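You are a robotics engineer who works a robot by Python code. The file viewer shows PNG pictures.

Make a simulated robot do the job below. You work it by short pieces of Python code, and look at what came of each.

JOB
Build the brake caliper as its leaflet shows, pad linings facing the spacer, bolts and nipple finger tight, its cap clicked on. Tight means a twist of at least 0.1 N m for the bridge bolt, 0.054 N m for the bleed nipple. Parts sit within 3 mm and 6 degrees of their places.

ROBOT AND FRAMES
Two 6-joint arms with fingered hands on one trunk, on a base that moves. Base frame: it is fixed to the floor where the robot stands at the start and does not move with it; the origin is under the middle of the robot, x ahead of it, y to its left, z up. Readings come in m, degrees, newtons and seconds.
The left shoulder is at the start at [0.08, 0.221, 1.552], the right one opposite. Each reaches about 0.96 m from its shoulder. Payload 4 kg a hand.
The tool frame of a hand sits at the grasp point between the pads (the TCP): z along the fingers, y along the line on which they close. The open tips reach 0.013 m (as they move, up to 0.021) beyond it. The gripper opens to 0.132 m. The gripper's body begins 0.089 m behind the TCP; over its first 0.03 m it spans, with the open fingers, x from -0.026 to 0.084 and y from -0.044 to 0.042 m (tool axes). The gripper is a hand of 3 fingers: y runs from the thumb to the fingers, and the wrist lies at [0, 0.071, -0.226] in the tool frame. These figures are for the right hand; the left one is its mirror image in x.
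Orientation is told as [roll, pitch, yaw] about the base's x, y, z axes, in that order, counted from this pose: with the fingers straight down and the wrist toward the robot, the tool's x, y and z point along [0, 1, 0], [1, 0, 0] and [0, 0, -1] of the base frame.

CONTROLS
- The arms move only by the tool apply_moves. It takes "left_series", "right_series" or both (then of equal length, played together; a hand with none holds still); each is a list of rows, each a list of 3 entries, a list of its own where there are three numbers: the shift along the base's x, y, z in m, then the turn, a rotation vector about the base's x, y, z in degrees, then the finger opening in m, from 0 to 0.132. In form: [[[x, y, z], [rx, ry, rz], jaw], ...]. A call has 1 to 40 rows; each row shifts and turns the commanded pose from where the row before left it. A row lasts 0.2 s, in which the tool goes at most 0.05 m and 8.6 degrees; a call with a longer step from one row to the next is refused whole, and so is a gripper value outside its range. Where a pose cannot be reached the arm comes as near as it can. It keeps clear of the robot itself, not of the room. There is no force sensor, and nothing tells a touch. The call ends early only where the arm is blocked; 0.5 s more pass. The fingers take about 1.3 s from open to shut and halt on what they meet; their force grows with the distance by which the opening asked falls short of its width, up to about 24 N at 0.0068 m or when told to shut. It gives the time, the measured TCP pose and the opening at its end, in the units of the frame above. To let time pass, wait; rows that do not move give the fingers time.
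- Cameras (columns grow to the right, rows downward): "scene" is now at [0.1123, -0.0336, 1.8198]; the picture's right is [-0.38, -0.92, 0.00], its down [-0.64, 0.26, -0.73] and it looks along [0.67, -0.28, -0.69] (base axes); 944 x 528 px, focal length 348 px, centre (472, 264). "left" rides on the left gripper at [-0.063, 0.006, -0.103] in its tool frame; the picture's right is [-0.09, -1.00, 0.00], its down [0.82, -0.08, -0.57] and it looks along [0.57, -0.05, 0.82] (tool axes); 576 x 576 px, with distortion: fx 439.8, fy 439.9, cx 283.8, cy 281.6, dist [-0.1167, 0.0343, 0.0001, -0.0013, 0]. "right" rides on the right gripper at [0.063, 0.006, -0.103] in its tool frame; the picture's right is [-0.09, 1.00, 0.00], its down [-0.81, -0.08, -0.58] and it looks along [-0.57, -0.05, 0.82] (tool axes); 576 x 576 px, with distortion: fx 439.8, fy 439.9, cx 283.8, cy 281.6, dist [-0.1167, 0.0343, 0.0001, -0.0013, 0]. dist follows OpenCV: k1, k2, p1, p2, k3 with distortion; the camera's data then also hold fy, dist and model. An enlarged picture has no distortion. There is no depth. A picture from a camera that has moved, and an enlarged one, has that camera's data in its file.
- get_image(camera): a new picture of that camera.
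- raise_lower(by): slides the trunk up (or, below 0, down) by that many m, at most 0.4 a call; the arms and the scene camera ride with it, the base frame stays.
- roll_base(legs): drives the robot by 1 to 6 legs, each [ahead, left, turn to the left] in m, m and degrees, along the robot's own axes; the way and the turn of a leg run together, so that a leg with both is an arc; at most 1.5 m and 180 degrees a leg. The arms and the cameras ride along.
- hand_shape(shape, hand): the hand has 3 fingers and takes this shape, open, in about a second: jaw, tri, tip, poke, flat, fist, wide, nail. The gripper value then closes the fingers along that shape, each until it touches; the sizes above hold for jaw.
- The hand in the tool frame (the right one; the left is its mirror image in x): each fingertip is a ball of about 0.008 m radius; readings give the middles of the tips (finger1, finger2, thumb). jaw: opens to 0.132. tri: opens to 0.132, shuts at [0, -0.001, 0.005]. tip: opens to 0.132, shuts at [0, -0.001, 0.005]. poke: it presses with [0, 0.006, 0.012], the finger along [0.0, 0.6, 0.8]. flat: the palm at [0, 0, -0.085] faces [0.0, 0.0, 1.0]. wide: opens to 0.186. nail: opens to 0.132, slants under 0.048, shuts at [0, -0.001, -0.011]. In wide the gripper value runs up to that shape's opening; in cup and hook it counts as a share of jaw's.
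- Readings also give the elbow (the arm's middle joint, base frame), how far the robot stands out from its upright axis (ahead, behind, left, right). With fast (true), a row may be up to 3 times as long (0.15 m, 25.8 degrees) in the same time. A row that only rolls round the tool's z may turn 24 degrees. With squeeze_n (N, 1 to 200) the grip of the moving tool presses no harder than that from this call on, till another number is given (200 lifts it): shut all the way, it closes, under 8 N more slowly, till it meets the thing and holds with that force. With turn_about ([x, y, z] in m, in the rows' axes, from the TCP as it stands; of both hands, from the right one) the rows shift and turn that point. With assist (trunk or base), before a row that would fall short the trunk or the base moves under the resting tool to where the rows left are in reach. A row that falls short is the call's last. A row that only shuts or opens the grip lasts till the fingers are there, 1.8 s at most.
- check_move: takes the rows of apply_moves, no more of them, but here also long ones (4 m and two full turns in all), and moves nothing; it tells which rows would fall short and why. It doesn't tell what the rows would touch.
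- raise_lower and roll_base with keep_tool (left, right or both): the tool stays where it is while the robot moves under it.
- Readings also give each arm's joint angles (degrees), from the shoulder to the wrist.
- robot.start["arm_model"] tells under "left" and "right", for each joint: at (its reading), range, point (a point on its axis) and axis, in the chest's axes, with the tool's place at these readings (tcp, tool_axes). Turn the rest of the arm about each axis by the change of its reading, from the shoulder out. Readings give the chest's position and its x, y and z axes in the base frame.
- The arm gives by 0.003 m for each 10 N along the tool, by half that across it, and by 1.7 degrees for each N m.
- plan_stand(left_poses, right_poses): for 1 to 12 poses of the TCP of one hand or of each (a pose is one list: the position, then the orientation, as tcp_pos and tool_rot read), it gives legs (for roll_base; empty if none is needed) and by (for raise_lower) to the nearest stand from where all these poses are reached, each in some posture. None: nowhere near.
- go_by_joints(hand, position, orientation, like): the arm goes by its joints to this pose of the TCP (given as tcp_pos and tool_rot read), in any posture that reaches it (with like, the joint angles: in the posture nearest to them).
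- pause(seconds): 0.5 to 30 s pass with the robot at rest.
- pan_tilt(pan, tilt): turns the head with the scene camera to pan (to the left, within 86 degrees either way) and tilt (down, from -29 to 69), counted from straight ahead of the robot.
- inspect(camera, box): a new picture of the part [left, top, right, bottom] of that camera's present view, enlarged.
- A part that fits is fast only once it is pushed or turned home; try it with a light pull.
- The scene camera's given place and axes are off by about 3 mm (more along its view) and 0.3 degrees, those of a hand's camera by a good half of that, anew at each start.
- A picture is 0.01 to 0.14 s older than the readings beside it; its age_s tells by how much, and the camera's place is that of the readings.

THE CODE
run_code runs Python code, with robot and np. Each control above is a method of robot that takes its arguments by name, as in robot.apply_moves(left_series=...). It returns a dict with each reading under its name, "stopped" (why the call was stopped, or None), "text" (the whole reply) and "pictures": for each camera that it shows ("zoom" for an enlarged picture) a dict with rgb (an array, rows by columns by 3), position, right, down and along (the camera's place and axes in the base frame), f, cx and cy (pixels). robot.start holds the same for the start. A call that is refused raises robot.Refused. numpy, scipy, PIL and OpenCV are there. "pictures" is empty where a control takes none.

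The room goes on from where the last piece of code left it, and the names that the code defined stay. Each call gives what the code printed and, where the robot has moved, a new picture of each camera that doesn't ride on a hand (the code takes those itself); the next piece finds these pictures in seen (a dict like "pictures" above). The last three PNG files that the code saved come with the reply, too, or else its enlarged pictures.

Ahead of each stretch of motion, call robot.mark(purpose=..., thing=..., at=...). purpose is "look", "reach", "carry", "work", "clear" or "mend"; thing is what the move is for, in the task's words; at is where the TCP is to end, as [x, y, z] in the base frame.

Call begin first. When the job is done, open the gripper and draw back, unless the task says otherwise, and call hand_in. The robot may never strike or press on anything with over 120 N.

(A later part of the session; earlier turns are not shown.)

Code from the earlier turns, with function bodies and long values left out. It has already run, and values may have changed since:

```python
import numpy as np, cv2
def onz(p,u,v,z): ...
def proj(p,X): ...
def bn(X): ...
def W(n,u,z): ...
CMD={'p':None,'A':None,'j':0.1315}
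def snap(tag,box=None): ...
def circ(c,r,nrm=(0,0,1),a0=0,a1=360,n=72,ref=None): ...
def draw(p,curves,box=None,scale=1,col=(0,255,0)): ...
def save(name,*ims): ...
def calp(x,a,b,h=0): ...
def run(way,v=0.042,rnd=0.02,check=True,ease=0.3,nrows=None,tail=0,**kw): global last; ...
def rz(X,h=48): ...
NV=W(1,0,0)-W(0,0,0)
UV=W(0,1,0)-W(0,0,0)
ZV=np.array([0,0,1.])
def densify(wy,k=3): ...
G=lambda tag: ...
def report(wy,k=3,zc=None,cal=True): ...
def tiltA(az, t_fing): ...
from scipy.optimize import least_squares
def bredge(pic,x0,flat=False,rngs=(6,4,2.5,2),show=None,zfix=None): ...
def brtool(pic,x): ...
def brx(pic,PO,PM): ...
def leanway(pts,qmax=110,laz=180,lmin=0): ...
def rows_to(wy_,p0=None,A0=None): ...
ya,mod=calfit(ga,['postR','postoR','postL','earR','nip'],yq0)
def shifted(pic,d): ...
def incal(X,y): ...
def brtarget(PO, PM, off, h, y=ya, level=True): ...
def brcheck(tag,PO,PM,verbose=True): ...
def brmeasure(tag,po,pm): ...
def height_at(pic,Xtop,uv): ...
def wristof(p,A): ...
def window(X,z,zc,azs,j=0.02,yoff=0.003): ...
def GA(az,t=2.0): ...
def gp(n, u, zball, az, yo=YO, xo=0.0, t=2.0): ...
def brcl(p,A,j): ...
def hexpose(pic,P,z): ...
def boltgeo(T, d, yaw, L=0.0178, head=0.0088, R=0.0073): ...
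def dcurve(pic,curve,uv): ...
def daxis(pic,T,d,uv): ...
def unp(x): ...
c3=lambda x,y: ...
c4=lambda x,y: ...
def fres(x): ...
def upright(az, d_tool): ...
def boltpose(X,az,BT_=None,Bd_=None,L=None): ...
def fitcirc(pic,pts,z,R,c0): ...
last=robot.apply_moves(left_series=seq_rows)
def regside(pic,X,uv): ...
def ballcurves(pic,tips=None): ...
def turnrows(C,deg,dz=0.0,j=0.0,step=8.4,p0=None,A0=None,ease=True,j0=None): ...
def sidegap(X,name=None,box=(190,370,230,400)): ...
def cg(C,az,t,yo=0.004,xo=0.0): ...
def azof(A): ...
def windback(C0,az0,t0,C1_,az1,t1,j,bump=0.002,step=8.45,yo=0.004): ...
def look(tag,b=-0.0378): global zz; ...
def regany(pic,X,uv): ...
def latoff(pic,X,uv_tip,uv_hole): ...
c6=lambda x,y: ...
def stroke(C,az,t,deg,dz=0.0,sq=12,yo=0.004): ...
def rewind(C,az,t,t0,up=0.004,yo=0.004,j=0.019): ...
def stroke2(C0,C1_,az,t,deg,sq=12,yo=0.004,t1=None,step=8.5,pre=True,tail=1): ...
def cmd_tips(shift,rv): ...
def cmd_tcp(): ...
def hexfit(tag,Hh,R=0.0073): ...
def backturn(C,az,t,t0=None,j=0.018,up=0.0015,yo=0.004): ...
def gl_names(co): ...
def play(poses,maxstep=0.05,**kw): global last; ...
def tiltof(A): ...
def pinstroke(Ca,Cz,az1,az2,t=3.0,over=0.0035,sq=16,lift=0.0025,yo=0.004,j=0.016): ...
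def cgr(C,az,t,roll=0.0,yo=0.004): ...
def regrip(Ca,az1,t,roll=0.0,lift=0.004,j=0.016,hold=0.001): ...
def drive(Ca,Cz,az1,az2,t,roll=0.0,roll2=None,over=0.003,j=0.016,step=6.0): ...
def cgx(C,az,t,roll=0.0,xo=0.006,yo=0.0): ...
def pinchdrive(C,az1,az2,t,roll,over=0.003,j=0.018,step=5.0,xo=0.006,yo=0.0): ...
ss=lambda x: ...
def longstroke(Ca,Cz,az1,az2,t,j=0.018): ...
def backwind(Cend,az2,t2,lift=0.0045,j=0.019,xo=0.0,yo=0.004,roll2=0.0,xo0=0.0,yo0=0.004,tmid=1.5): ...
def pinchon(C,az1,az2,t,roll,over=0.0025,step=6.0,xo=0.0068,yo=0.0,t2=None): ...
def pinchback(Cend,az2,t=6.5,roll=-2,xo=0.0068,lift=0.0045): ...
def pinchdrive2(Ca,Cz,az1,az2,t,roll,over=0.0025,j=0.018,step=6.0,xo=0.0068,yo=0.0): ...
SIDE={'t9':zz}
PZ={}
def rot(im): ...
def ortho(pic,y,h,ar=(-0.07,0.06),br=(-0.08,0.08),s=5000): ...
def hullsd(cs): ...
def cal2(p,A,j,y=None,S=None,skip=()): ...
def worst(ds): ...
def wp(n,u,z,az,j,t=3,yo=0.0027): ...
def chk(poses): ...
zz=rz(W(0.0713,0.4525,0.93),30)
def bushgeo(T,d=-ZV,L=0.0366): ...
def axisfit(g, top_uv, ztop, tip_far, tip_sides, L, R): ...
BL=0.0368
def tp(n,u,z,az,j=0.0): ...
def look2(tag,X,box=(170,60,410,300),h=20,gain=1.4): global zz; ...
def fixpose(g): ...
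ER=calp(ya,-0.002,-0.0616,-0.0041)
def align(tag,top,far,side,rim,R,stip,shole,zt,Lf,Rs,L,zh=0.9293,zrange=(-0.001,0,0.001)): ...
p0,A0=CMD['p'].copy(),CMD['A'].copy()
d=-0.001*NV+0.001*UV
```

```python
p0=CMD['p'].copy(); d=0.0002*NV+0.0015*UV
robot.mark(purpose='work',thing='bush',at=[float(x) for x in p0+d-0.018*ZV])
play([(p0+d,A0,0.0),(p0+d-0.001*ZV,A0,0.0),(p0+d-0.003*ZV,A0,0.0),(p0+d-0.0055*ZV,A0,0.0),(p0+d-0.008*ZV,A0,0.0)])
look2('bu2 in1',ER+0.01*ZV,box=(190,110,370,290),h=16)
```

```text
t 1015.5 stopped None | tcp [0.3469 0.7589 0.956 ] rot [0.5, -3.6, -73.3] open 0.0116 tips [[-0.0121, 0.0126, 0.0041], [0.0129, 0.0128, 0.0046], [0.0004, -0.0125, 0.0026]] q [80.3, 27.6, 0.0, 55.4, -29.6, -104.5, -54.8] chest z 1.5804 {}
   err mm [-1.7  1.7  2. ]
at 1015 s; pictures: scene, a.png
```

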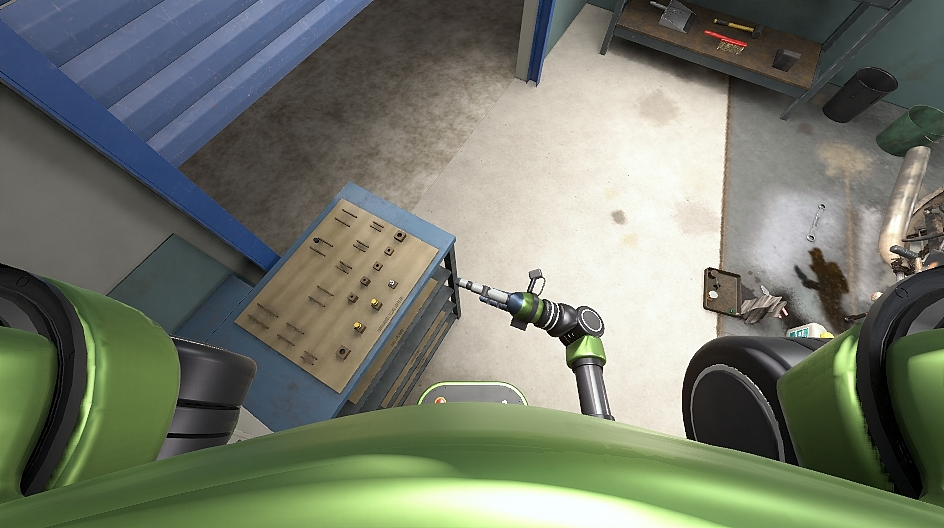

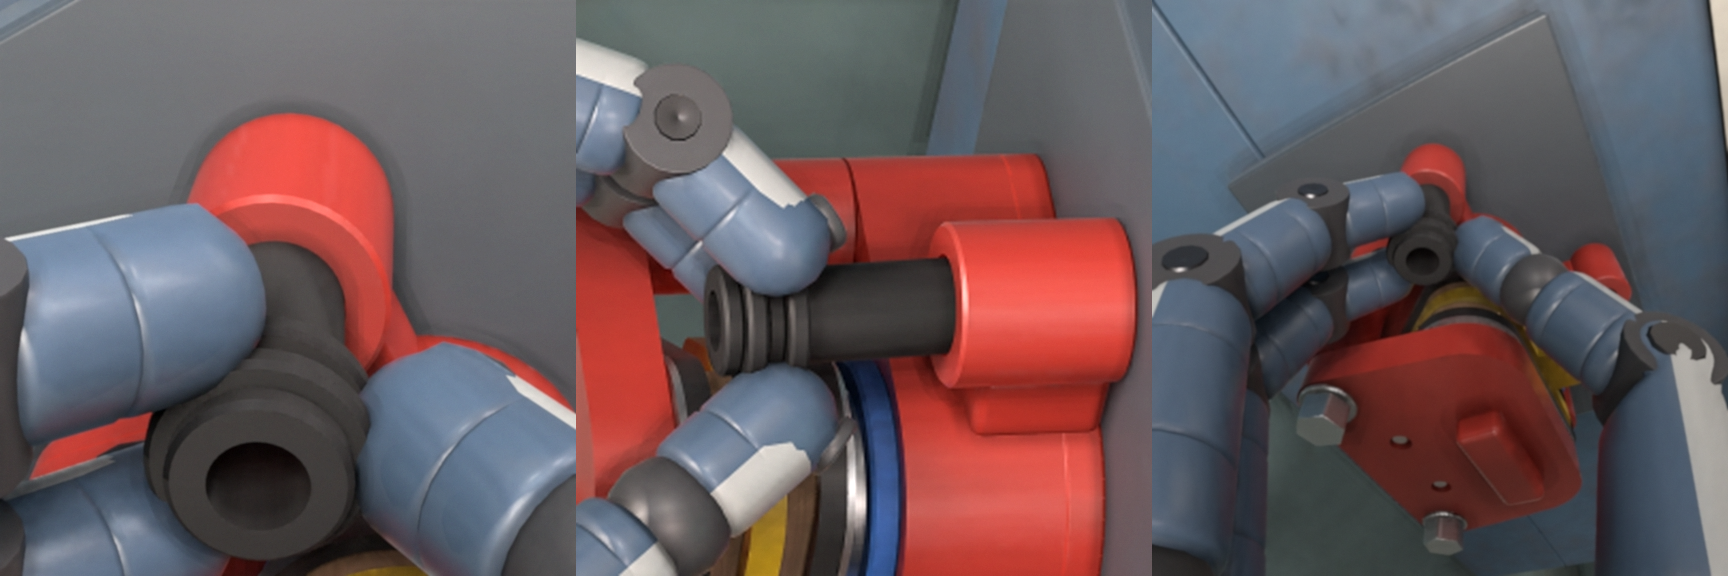

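```python
p0=CMD['p'].copy(); d=0.0005*NV-0.0007*UV; p1=p0+d-0.010*ZV
play([(p0+d*0.3-0.003*ZV,A0,0.0),(p0+d*0.7-0.007*ZV,A0,0.0),(p1,A0,0.0),(p1,A0,0.02),(p1+0.001*ZV,A0,0.021),(p1+0.006*ZV,A0,0.021),(p1+0.011*ZV,A0,0.021)])
look2('bu2 rel',ER+0.01*ZV,box=(190,110,370,290),h=16)
```

```text
t 1017.9 stopped None | tcp [0.3477 0.7571 0.9556] rot [0.5, -3.6, -73.3] open 0.0228 tips [[-0.0124, 0.019, 0.0053], [0.0124, 0.0175, 0.006], [0.0003, -0.0205, 0.0034]] q [80.2, 27.7, 0.0, 55.4, -29.5, -104.6, -54.7] chest z 1.5804 {}
   err mm [-1.3  0.6  0.6]
at 1018 s; pictures: scene, a.png
```

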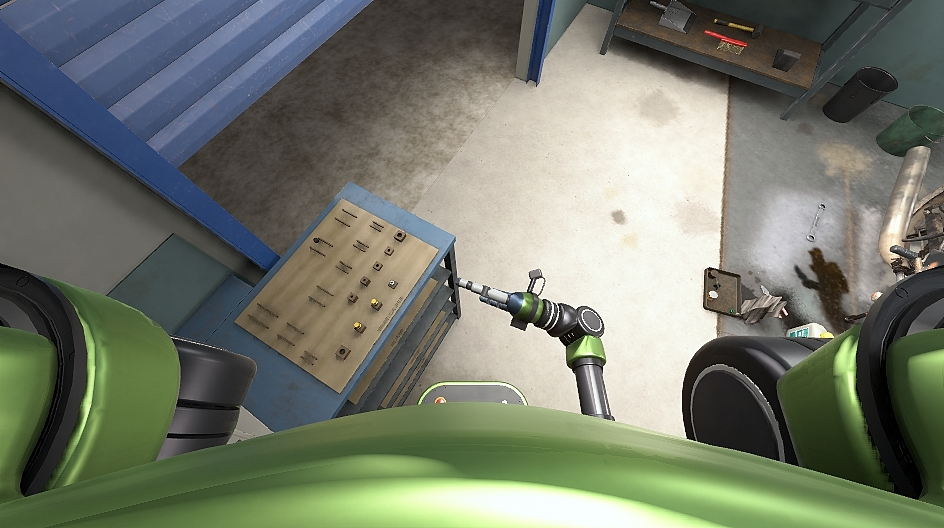

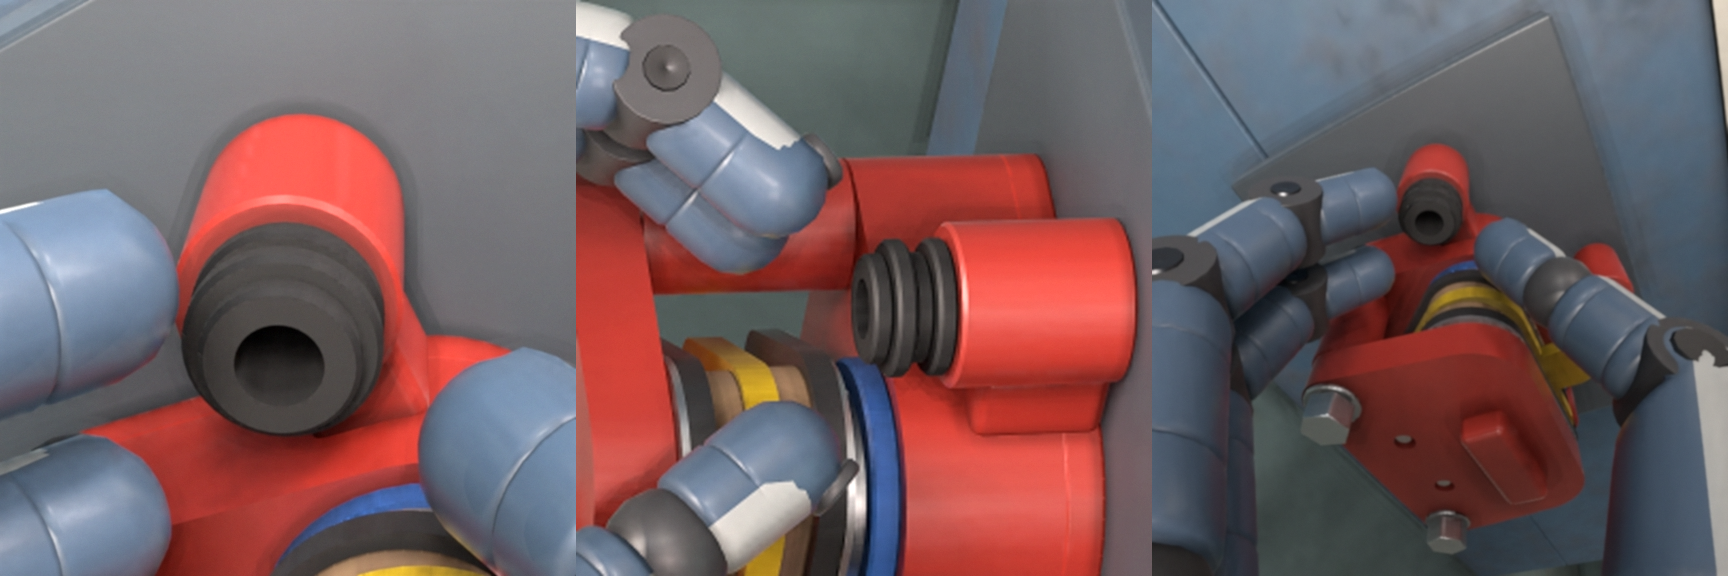

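```python
p1=CMD['p']+A0@np.array([-0.0007,0.002,0]); p1[2]=CMD['p'][2]
ps=[(p1,A0,0.008),(p1,A0,0.0),(p1-0.003*ZV,A0,0.0),(p1-0.006*ZV,A0,0.0),(p1-0.008*ZV,A0,0.0),(p1-0.008*ZV,A0,0.0)]
robot.mark(purpose='work',thing='bush',at=[float(x) for x in ps[-1][0]])
play(ps,squeeze_n=20); look2('bu2 press',ER+0.01*ZV,box=(190,110,370,290),h=16)
```

```text
t 1019.9 stopped None | tcp [0.3498 0.7553 0.9493] rot [0.6, -3.7, -73.3] open 0.0002 tips [[-0.0121, 0.0006, 0.004], [0.0119, 0.0021, 0.0036], [0.0002, -0.0026, 0.0004]] q [79.9, 28.2, 0.0, 53.4, -29.2, -103.3, -53.7] chest z 1.5805 {}
   err mm [-0.5  0.4  2.3]
at 1020 s; pictures: scene, a.png
```

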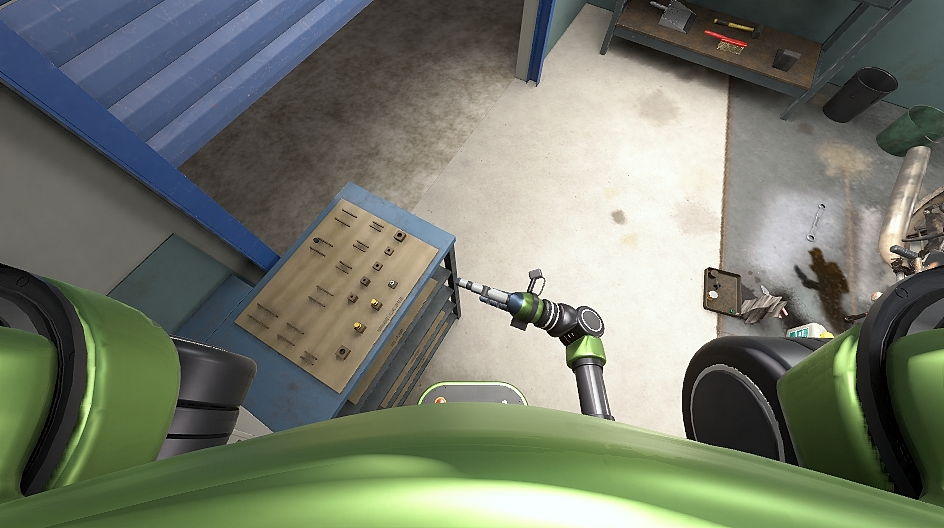

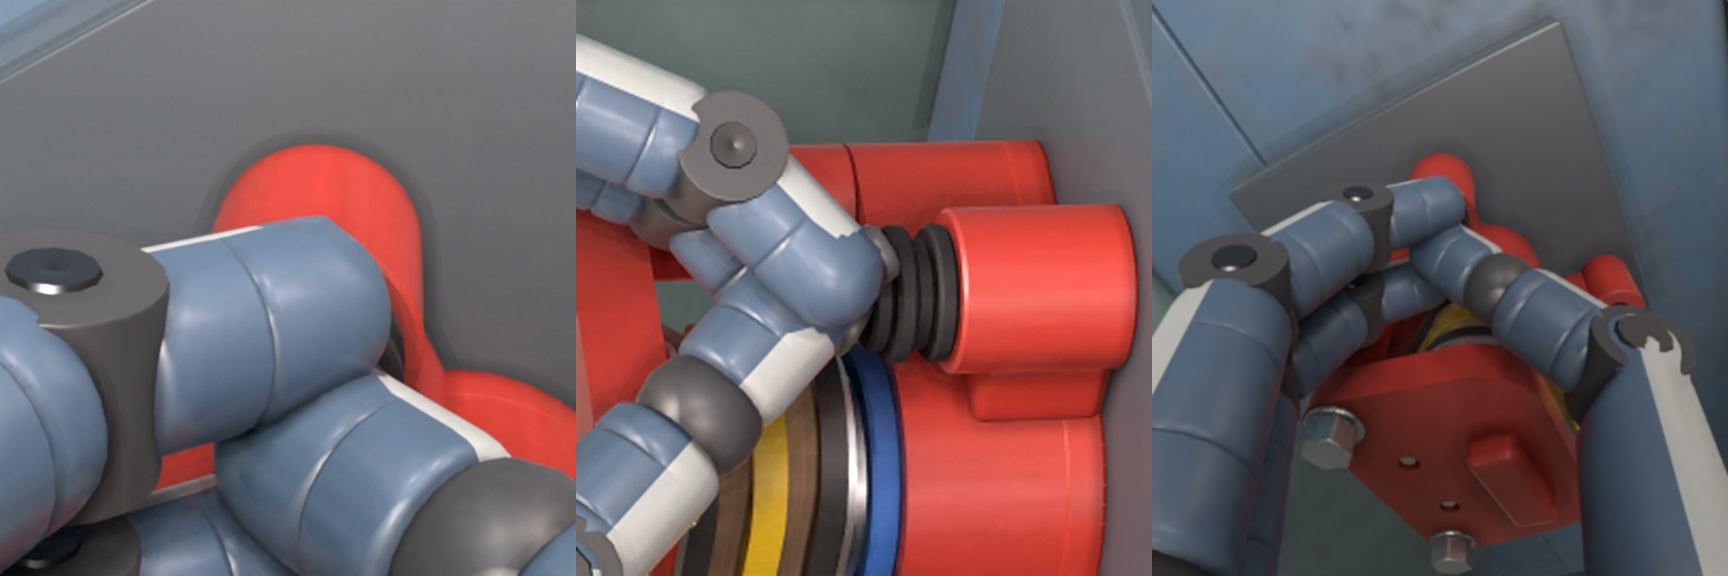

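```python
def pingeo(T,d=-ZV,yaw=0.0,R=0.0069,L=0.044):
    e1=np.cos(yaw)*NV+np.sin(yaw)*UV; e1=e1-d*(e1@d); e1/=np.linalg.norm(e1); e2=np.cross(-d,e1)
    hx=[T+R*(np.cos(a)*e1+np.sin(a)*e2) for a in np.radians(np.arange(7)*60)]
    hexl=np.vstack([np.linspace(a,b,12) for a,b in zip(hx[:-1],hx[1:])])
    return [hexl,circ(T+d*0.0080,0.0078,nrm=d),circ(T+d*0.0095,0.0078,nrm=d),circ(T+d*0.025,0.0039,nrm=d),circ(T+d*(L-0.001),0.0039,nrm=d)]
pa=PZ['pinA']; T1=onz(pa,785-576,289,0.9344); print(bn(T1))
gh=fixpose(G('bu1 hov')); T2=onz(gh,523,75,0.9344); print(bn(T2))
save('a.png',draw(pa,pingeo(T1),box=[160,170,540,410],scale=3),draw(gh,pingeo(T2),box=[420,0,576,130],scale=4))
for b_,azs in ((0.0616,(34,40,46,52)),(-0.0616,(-34,-40,-46,-52))):
    print([worst([cal2(*cg(calp(ya,-0.002,b_,h_),az,7,yo=0.004),j_,ya,skip=('earL','earR')) for h_ in (0.017,0.025,0.035,0.045) for j_ in (0.002,0.014)]) for az in azs])
```

```text
[0.0696 0.3772 0.9344]
[0.0727 0.3758 0.9344]
['bridge 1.9 stack 5.7', 'bridge 2.9 stack 3.6', 'bridge 0.2 stack 0.9', 'bridge -2.7 stack -2.0']
['bridge 1.8 stack 5.6', 'bridge 2.8 stack 3.8', 'bridge 0.5 stack 1.2', 'bridge -2.4 stack -1.7']
at 1020 s; pictures: a.png
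```

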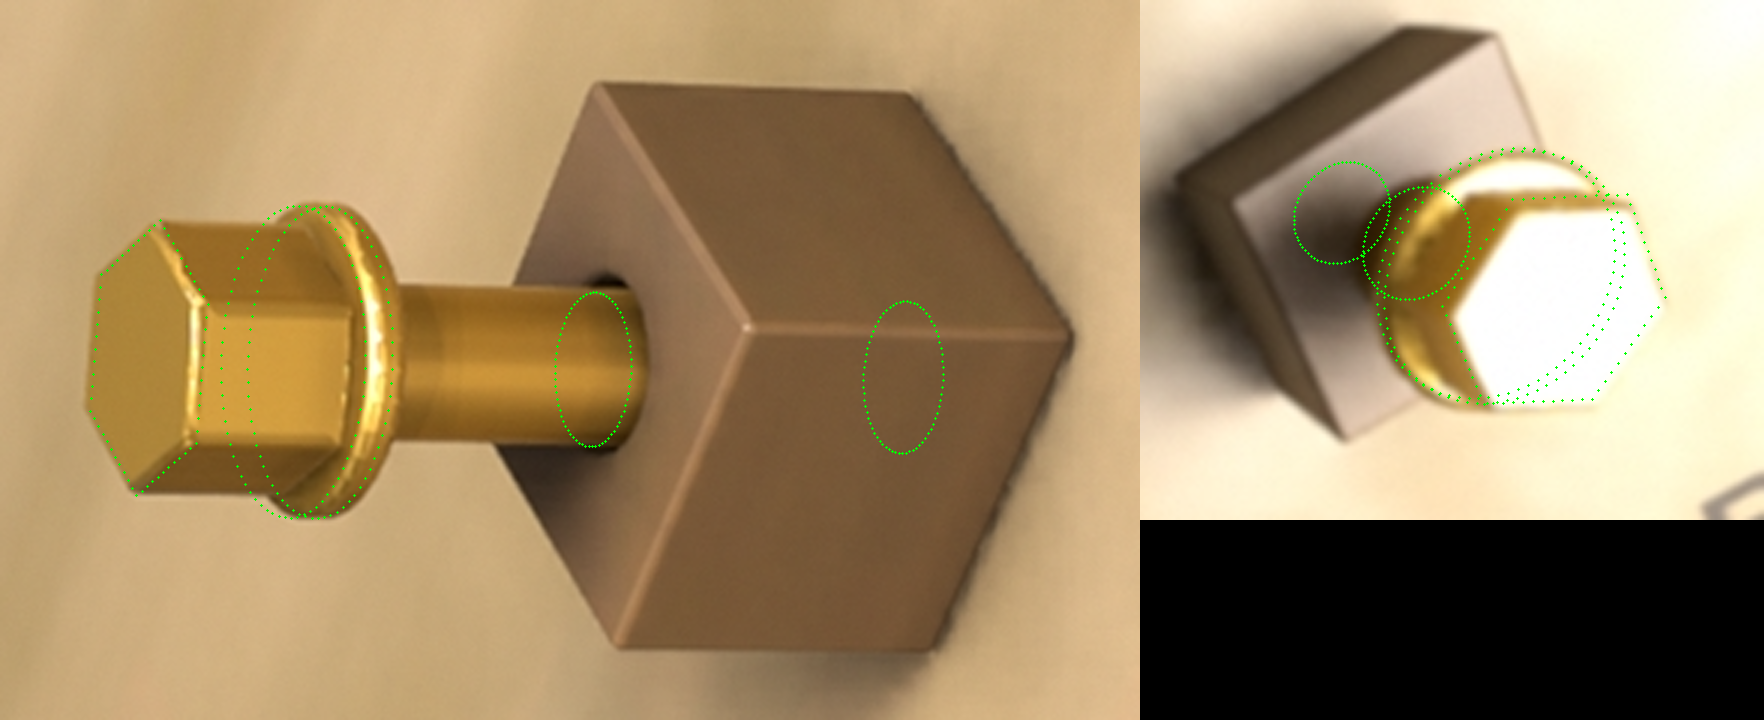

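```python
p0,A0=CMD['p'].copy(),CMD['A'].copy()
PA=(0.0708,0.3772)
way=[(p0+0.012*ZV-0.004*UV,A0,0.012),(W(0.345,0.70,0.975),tiltA(-30,6),0.022)]+leanway([(0.30,0.58,0.985,2,0.022),(0.21,0.46,0.982,48,0.022)],qmax=108,laz=175)+[wp(0.11,0.39,0.972,84,0.022,5,0.004),wp(*PA,0.960,90,0.022,5,0.004),wp(*PA,0.949,90,0.022,5,0.004)]
report([(p0,A0,0)]+way,2,cal=False); print(worst([cal2(p,A,j,ya) for p,A,j in densify([(p0,A0,0)]+way,5)]))
print(chk(way+[wp(PA[0]-0.003,PA[1]+0.002,0.929,90,0.02,5,0.004),wp(PA[0]-0.003,PA[1]+0.002,0.962,90,0.02,7,0.004)])[:200])
```

```text
(0.3, 0.58, 0.985, 2) lean 31.0 wrist [0.245 0.593 1.215]
(0.21, 0.46, 0.982, 48) lean 13.0 wrist [0.206 0.517 1.212]
q6 [103, 103, 104, 105, 109, 112, 115, 107, 113, 108, 96, 83, 78, 73, 72, 71]
D [677, 677, 673, 669, 654, 639, 574, 516, 501, 489, 467, 452, 447, 444, 449, 454]
fore [27, 27, 29, 30, 33, 39, 44, 58, 97, 121, 161, 208, 220, 233, 232, 231]
house 6.3 earR 7.1
every row is in reach
left fingertips at the last pose, as now bent (base frame): [[0.697, -0.151, 0.963], [0.679, -0.134, 0.964], [0.685, -0.145, 0.966]]
at 1020 s; pictures: scene
```

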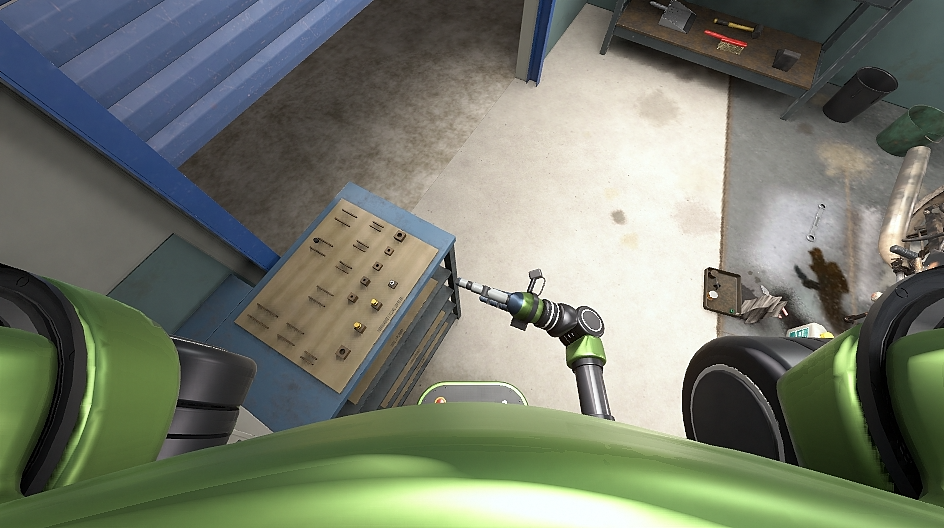

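```python
way=[(p0+0.012*ZV-0.004*UV,A0,0.012),(W(0.345,0.70,0.967),tiltA(-32,8),0.022)]+leanway([(0.30,0.58,0.972,-2,0.022),(0.21,0.46,0.976,48,0.022)],qmax=106,laz=175)+[wp(0.11,0.39,0.970,84,0.022,5,0.004),wp(*PA,0.960,90,0.022,5,0.004),wp(*PA,0.949,90,0.022,5,0.004)]
report([(p0,A0,0)]+way,2,cal=False)
robot.mark(purpose='reach',thing='guide pin',at=[float(x) for x in way[-1][0]])
if run(way,v=0.04,tail=2):
    look2('gA hov',W(*PA,0.935),box=(200,130,360,290),h=28,gain=1.0)
```

```text
(0.3, 0.58, 0.972, -2) lean 30.0 wrist [0.249 0.588 1.203]
(0.21, 0.46, 0.976, 48) lean 15.0 wrist [0.198 0.518 1.205]
q6 [103, 103, 104, 105, 108, 110, 112, 106, 111, 105, 95, 83, 78, 73, 72, 71]
D [677, 677, 673, 669, 653, 637, 578, 526, 507, 489, 467, 453, 448, 444, 449, 454]
fore [27, 27, 29, 30, 30, 33, 40, 61, 94, 118, 161, 208, 220, 233, 232, 231]
t 1026.9 stopped None | tcp [0.0707 0.374  0.9547] rot [-0.2, -5.9, 48.6] open 0.022 tips [[-0.0123, 0.0193, 0.0047], [0.0127, 0.0192, 0.0046], [0.0005, -0.0199, 0.0044]] q [28.1, -24.6, 0.0, 114.6, 30.2, -73.0, 116.4] chest z 1.5799 {}
   err mm (n,u,z) [-0.1  1.1  2.1] rows 31
at 1027 s; pictures: scene, a.png
```

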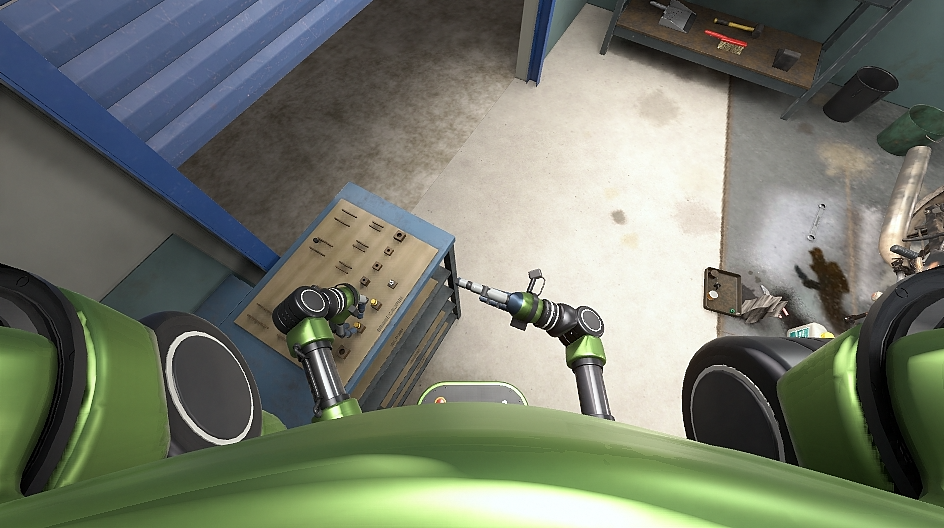

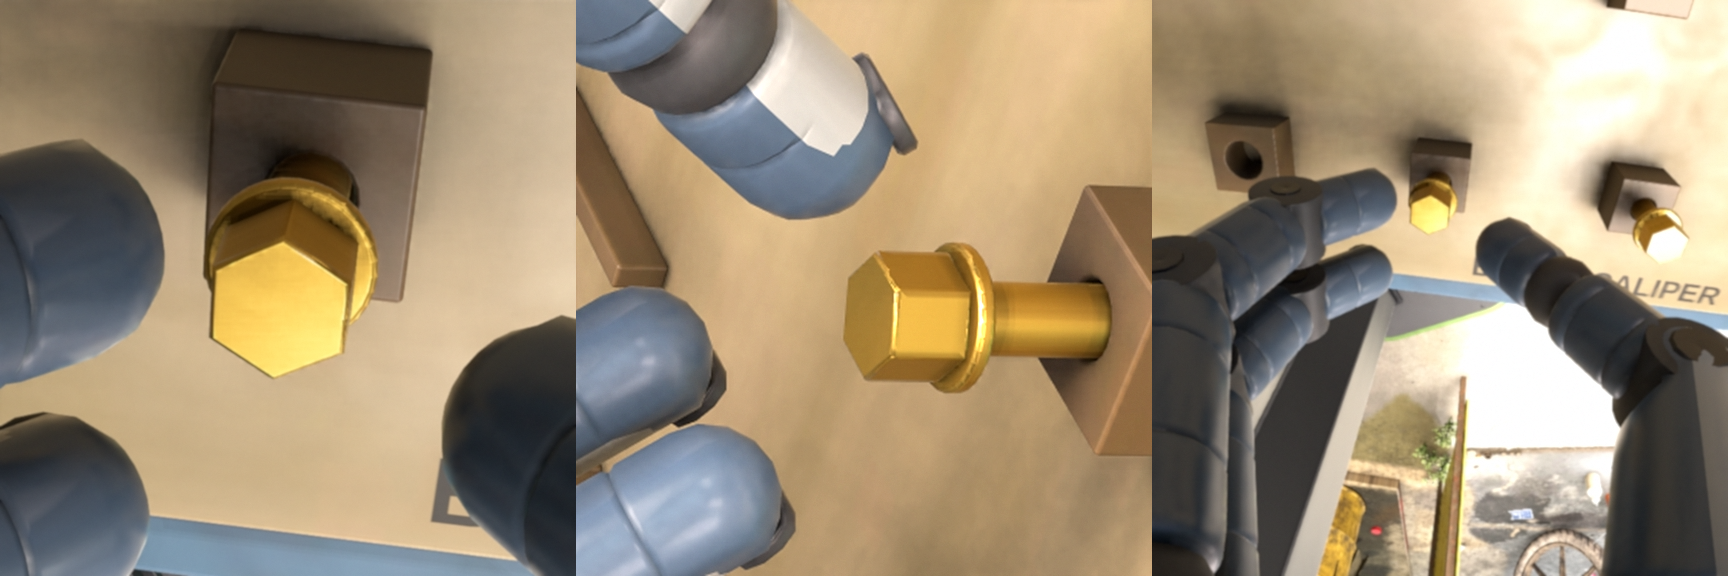

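```python
g=fixpose(G('gA hov z')); Hh=[(286,239),(347,285),(343,351),(275,377),(211,340),(215,275)]; cuv=np.mean(Hh,0)
tips=np.array(last['left_fingertips']); balls=[g['tcp']+g['A']@t for t in tips]
def sidefit(g,cuv,zz,balls,buv,puv):
    def res(x):
        zs=shifted(zz,np.array(x[:3])); X=onz(g,*cuv,x[3])
        return np.r_[np.ravel([proj(zs,b_)-np.array(q) for b_,q in zip(balls,buv)]),3*(proj(zs,X)-np.array(puv)),np.array(x[:3])@zz['along']*3000]
    s_=least_squares(res,[0,0,0,0.935],x_scale=0.001); return s_.x[3],shifted(zz,s_.x[:3]),np.round(s_.fun,1)
z_,zs,r_=sidefit(g,cuv,zz,balls,[(56,366),(124,508),(231,134)],(295,316)); X=onz(g,*cuv,z_)
print(z_,r_,'tool',np.round(g['A'].T@(X-g['tcp'])*1000,1),hexpose(g,Hh,z_),'tcp fix',bn(g['tcp']),'cmd',bn(CMD['p']))
def ballc(pic,balls): return [circ(c,0.008,nrm=(c-pic['position'])/np.linalg.norm(c-pic['position'])) for c in balls]
save('a.png',draw(zs,ballc(zs,balls)+pingeo(X),scale=1.5),draw(g,ballc(g,balls)+pingeo(X),scale=1.5))
```

```text
0.934161069504958 [  1.9 -13.2   6.   -4.7   0.2  -4.4  -2.7   7.4   1.3] tool [ 1.4  1.7 20.9] (array([0.0716, 0.378 , 0.9342]), 0.006657866704482644, np.float64(1.2762132444473013)) tcp fix [0.0729 0.3742 0.9548] cmd [0.0708 0.3729 0.9526]
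at 1027 s; pictures: a.png
```

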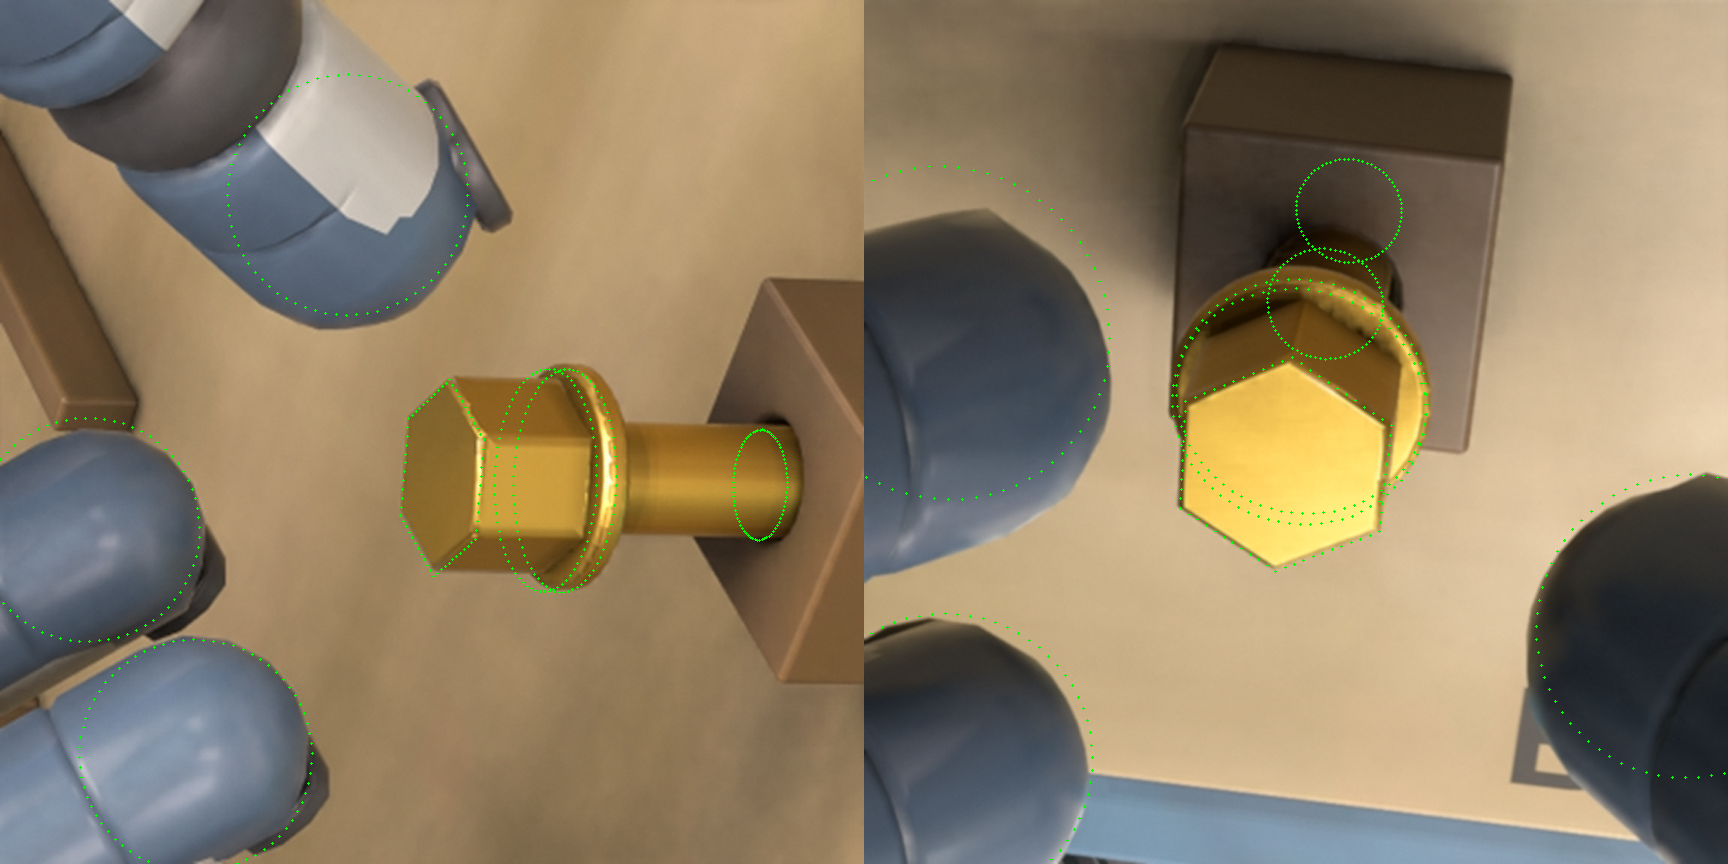

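```python
p0,A0=CMD['p'].copy(),CMD['A'].copy(); d=g['A']@np.array([0.0007,-0.0021,0.0201])
play([(p0+d*k,A0,j_) for k,j_ in ((0.2,0.021),(0.55,0.02),(0.85,0.019),(1,0.018),(1,0.018))])
look2('gA low',W(*PA,0.930),box=(200,160,360,320),h=28,gain=1.0)
```

```text
t 1028.2 stopped None | tcp [0.07   0.3751 0.9339] rot [-0.2, -5.9, 48.6] open 0.018 tips [[-0.0118, 0.0175, 0.0051], [0.0124, 0.0167, 0.0047], [-0.0004, -0.0179, 0.0044]] q [28.3, -24.3, 0.0, 110.9, 30.8, -70.2, 114.5] chest z 1.5799 {}
   err mm [-0.2  2.3  1.5]
at 1028 s; pictures: scene, a.png
```

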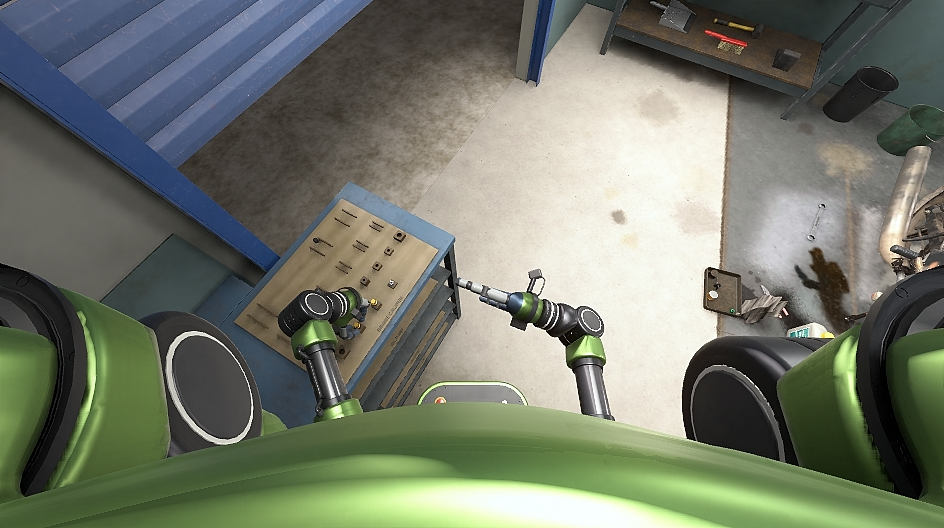

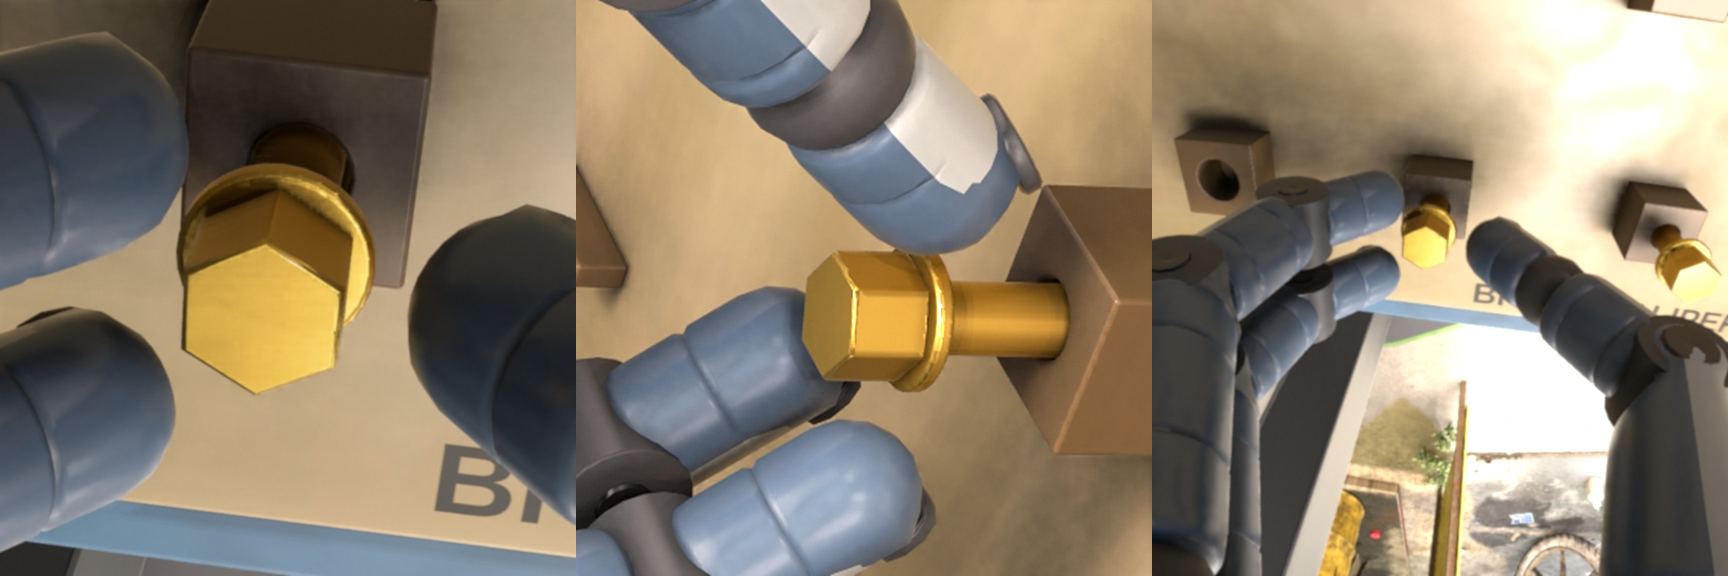

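```python
g=fixpose(G('gA low z')); Hh=[(267,243),(340,293),(335,366),(256,394),(183,351),(186,278)]; cuv=np.mean(Hh,0)
tips=np.array(last['left_fingertips']); balls=[g['tcp']+g['A']@t for t in tips]
z_,zs,r_=sidefit(g,cuv,zz,balls,[(205,366),(268,503),(359,168)],(254,316)); X=onz(g,*cuv,z_); Xt=g['A'].T@(X-g['tcp'])
print(z_,r_,'tool',np.round(Xt*1000,1))
d=g['A']@np.array([Xt[0]-0.0007,Xt[1]-0.0038,0]); d[2]=0; print(np.round(d*1000,1))
assert np.linalg.norm(d)<0.002 and -0.0015<Xt[2]<0.002
p0=CMD['p']+d*0.8
play([(p0,A0,0.011),(p0,A0,0.0),(p0,A0,0.0)],squeeze_n=9)
snap('gA closed z',(200,160,360,320)); z0=rz(W(*PA,0.930),28)
save('a.png',G('gA closed z')['rgb'],z0['rgb'])
```

```text
0.9326945366613012 [ -2.2 -10.6  10.3  -9.6   4.3 -10.3  -4.2  10.1  -0.4] tool [ 1.   2.9 -0.1]
[-0.8 -0.5  0. ]
t 1030.5 stopped None | tcp [0.07   0.3738 0.9332] rot [-0.2, -5.9, 48.6] open 0.0007 tips [[-0.0128, 0.0097, 0.0052], [0.0126, 0.0065, 0.0055], [0.0004, -0.0095, 0.004]] q [28.0, -24.2, 0.0, 110.9, 30.7, -70.1, 114.8] chest z 1.5799 {}
   err mm [0.1 1.8 0.8]
at 1030 s; pictures: scene, a.png
```

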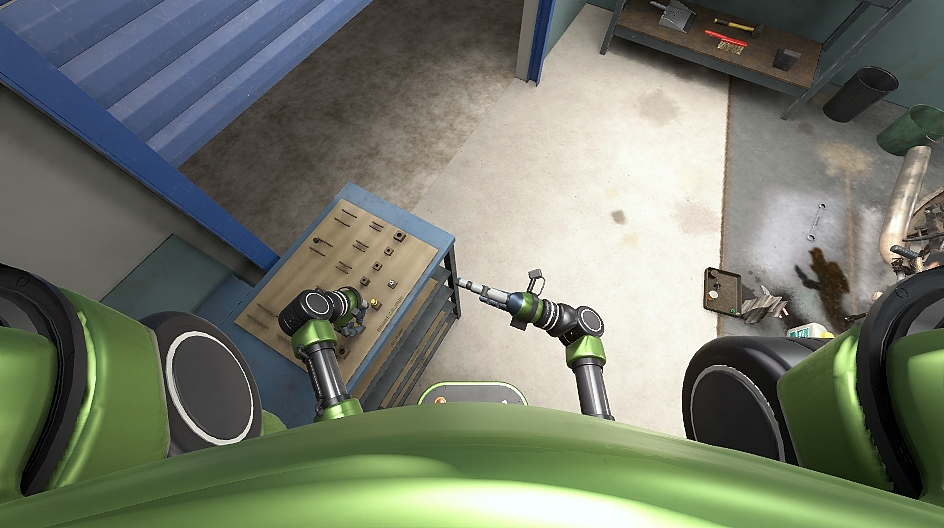

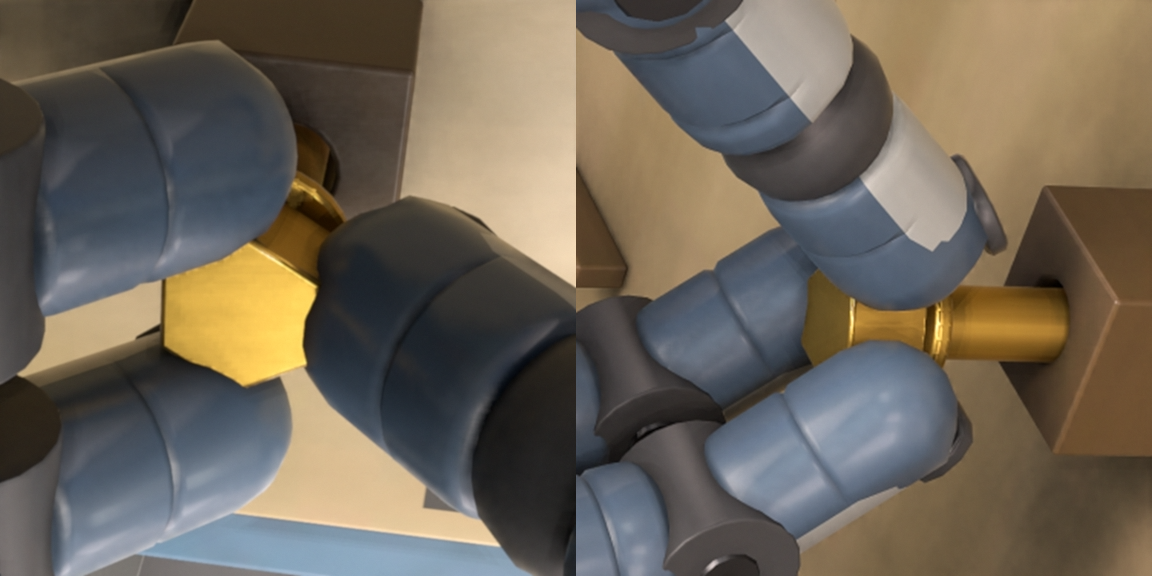

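```python
p0=CMD['p'].copy()
robot.mark(purpose='carry',thing='guide pin',at=[float(x) for x in cg(calp(ya,-0.002,0.0616,0.02),38,6)[0]])
play([(p0+z_*ZV,A0,0.0) for z_ in (0.002,0.006,0.012,0.019,0.025,0.028,0.028)])
look2('gA lifted',W(*PA,0.940),box=(200,140,360,300),h=32,gain=1.1)
```

```text
t 1032.2 stopped None | tcp [0.069  0.3732 0.9609] rot [-0.2, -5.9, 48.6] open 0.0001 tips [[-0.0128, 0.0097, 0.0052], [0.0126, 0.0065, 0.0055], [0.0009, -0.0072, 0.0043]] q [27.9, -24.9, 0.0, 116.0, 29.9, -73.8, 117.2] chest z 1.5799 {}
   err mm [-1.   1.1  0.5]
at 1032 s; pictures: scene, a.png
```

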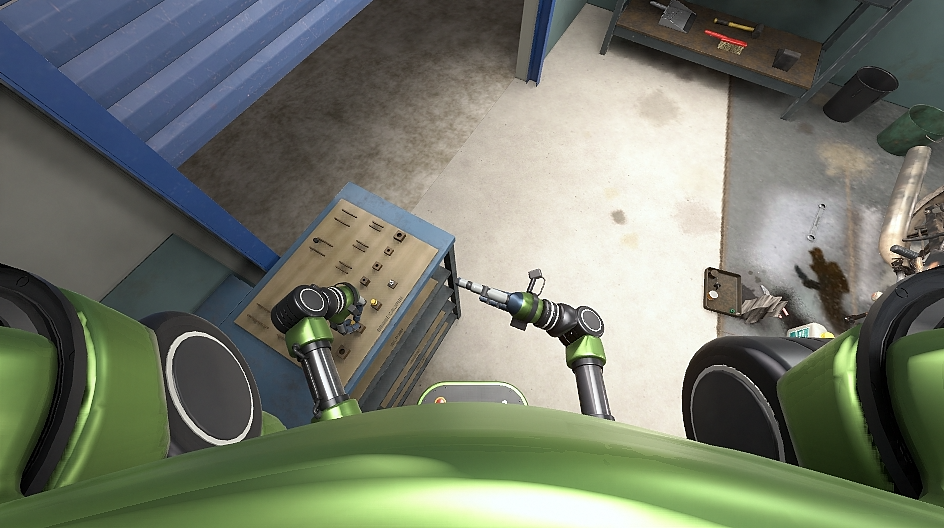

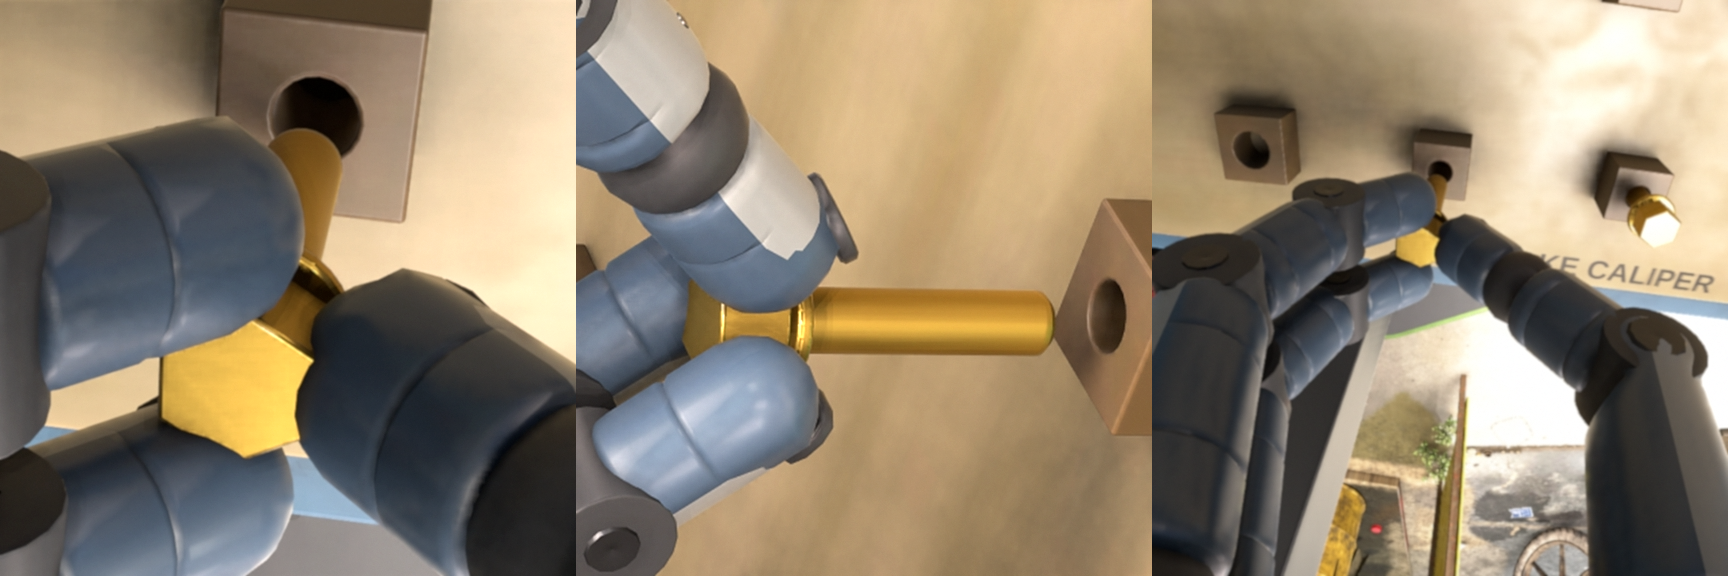

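```python
g=fixpose(G('gA lifted z'))
Tt,dt=axisfit(g,(234,387),-0.0003,128,(None,343),0.0430,0.0039); print(np.round(Tt*1000,1),np.round(np.degrees(np.arcsin(dt[:2])),1),'tip',np.round((Tt+0.044*dt)*1000,1),'world tilt',np.round(np.degrees(np.arcsin([(g['A']@dt)@NV,(g['A']@dt)@UV])),1))
BT=Tt.copy(); Bd=dt.copy(); BL=0.044
TL=W(0.3525,0.880,0.9427)
way=[tp(0.10,0.40,0.935,90),tp(0.22,0.51,0.965,92),tp(0.33,0.65,0.996,102),tp(0.36,0.77,0.998,102),tp(0.356,0.86,0.995,90),tp(0.352,0.886,0.978,58),tp(0.352,0.8815,0.966,39)]
report([(CMD['p'],CMD['A'],0)]+way,2,cal=False); print(worst([cal2(p,A,0.002,ya) for p,A,_ in densify(way,5)])); print(chk(way)[:200])
```

```text
[ 0.5  5.  -0.3] [-0.6 -7.1] tip [ 0.1 -0.5 43.4] world tilt [ 0.7 -1.4]
q6 [72, 72, 77, 81, 92, 100, 104, 105, 106, 106, 109, 110, 113, 114, 114, 113]
D [448, 448, 445, 443, 454, 480, 513, 559, 588, 623, 645, 670, 686, 699, 701, 703]
fore [233, 233, 222, 212, 151, 111, 75, 54, 48, 56, 65, 77, 83, 90, 90, 88]
bridge 22.7 postL 23.8
every row is in reach
left fingertips at the last pose, as now bent (base frame): [[1.236, 0.044, 1.007], [1.235, 0.068, 1.007], [1.22, 0.057, 1.006]]
at 1032 s; pictures: scene
```

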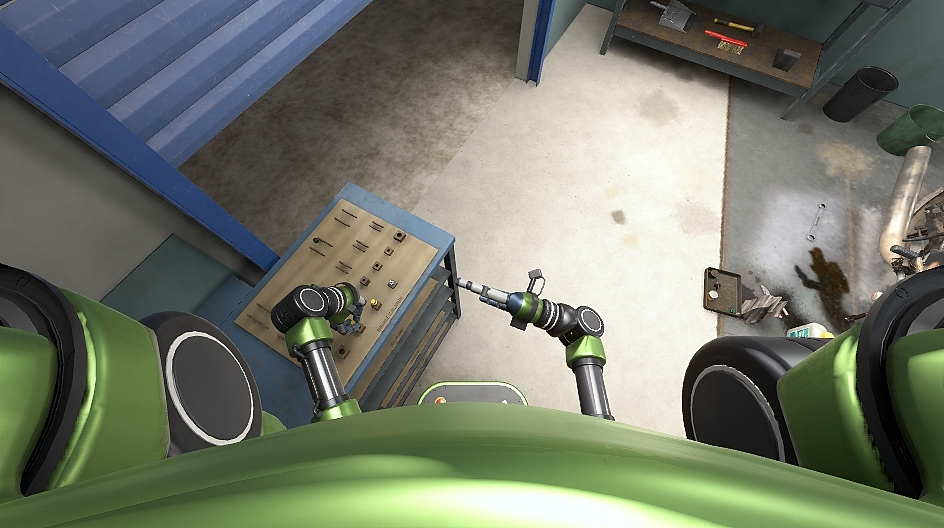

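```python
way=[tp(0.10,0.40,0.935,90),tp(0.22,0.51,0.965,92),tp(0.33,0.65,0.996,102),tp(0.36,0.77,0.998,102),tp(0.356,0.86,0.995,92),tp(0.352,0.886,0.976,62),tp(0.352,0.8812,0.960,39)]
robot.mark(purpose='carry',thing='guide pin',at=[float(x) for x in way[-1][0]])
if run(way,v=0.032,tail=2,squeeze_n=7):
    look2('gA cal',TL+0.012*ZV,box=(210,90,370,250),h=16,gain=1.4)
```

```text
t 1041.0 stopped None | tcp [0.3483 0.8804 1.0044] rot [0.4, -7.6, -2.2] open 0.0001 tips [[-0.0128, 0.0097, 0.0052], [0.0124, 0.0089, 0.005], [0.0009, -0.0072, 0.0043]] q [96.3, 42.8, 0.0, 38.0, 0.9, -113.0, 2.4] chest z 1.5805 {}
   err mm (n,u,z) [-0.2  2.7  1.3] rows 40
at 1041 s; pictures: scene, a.png
```

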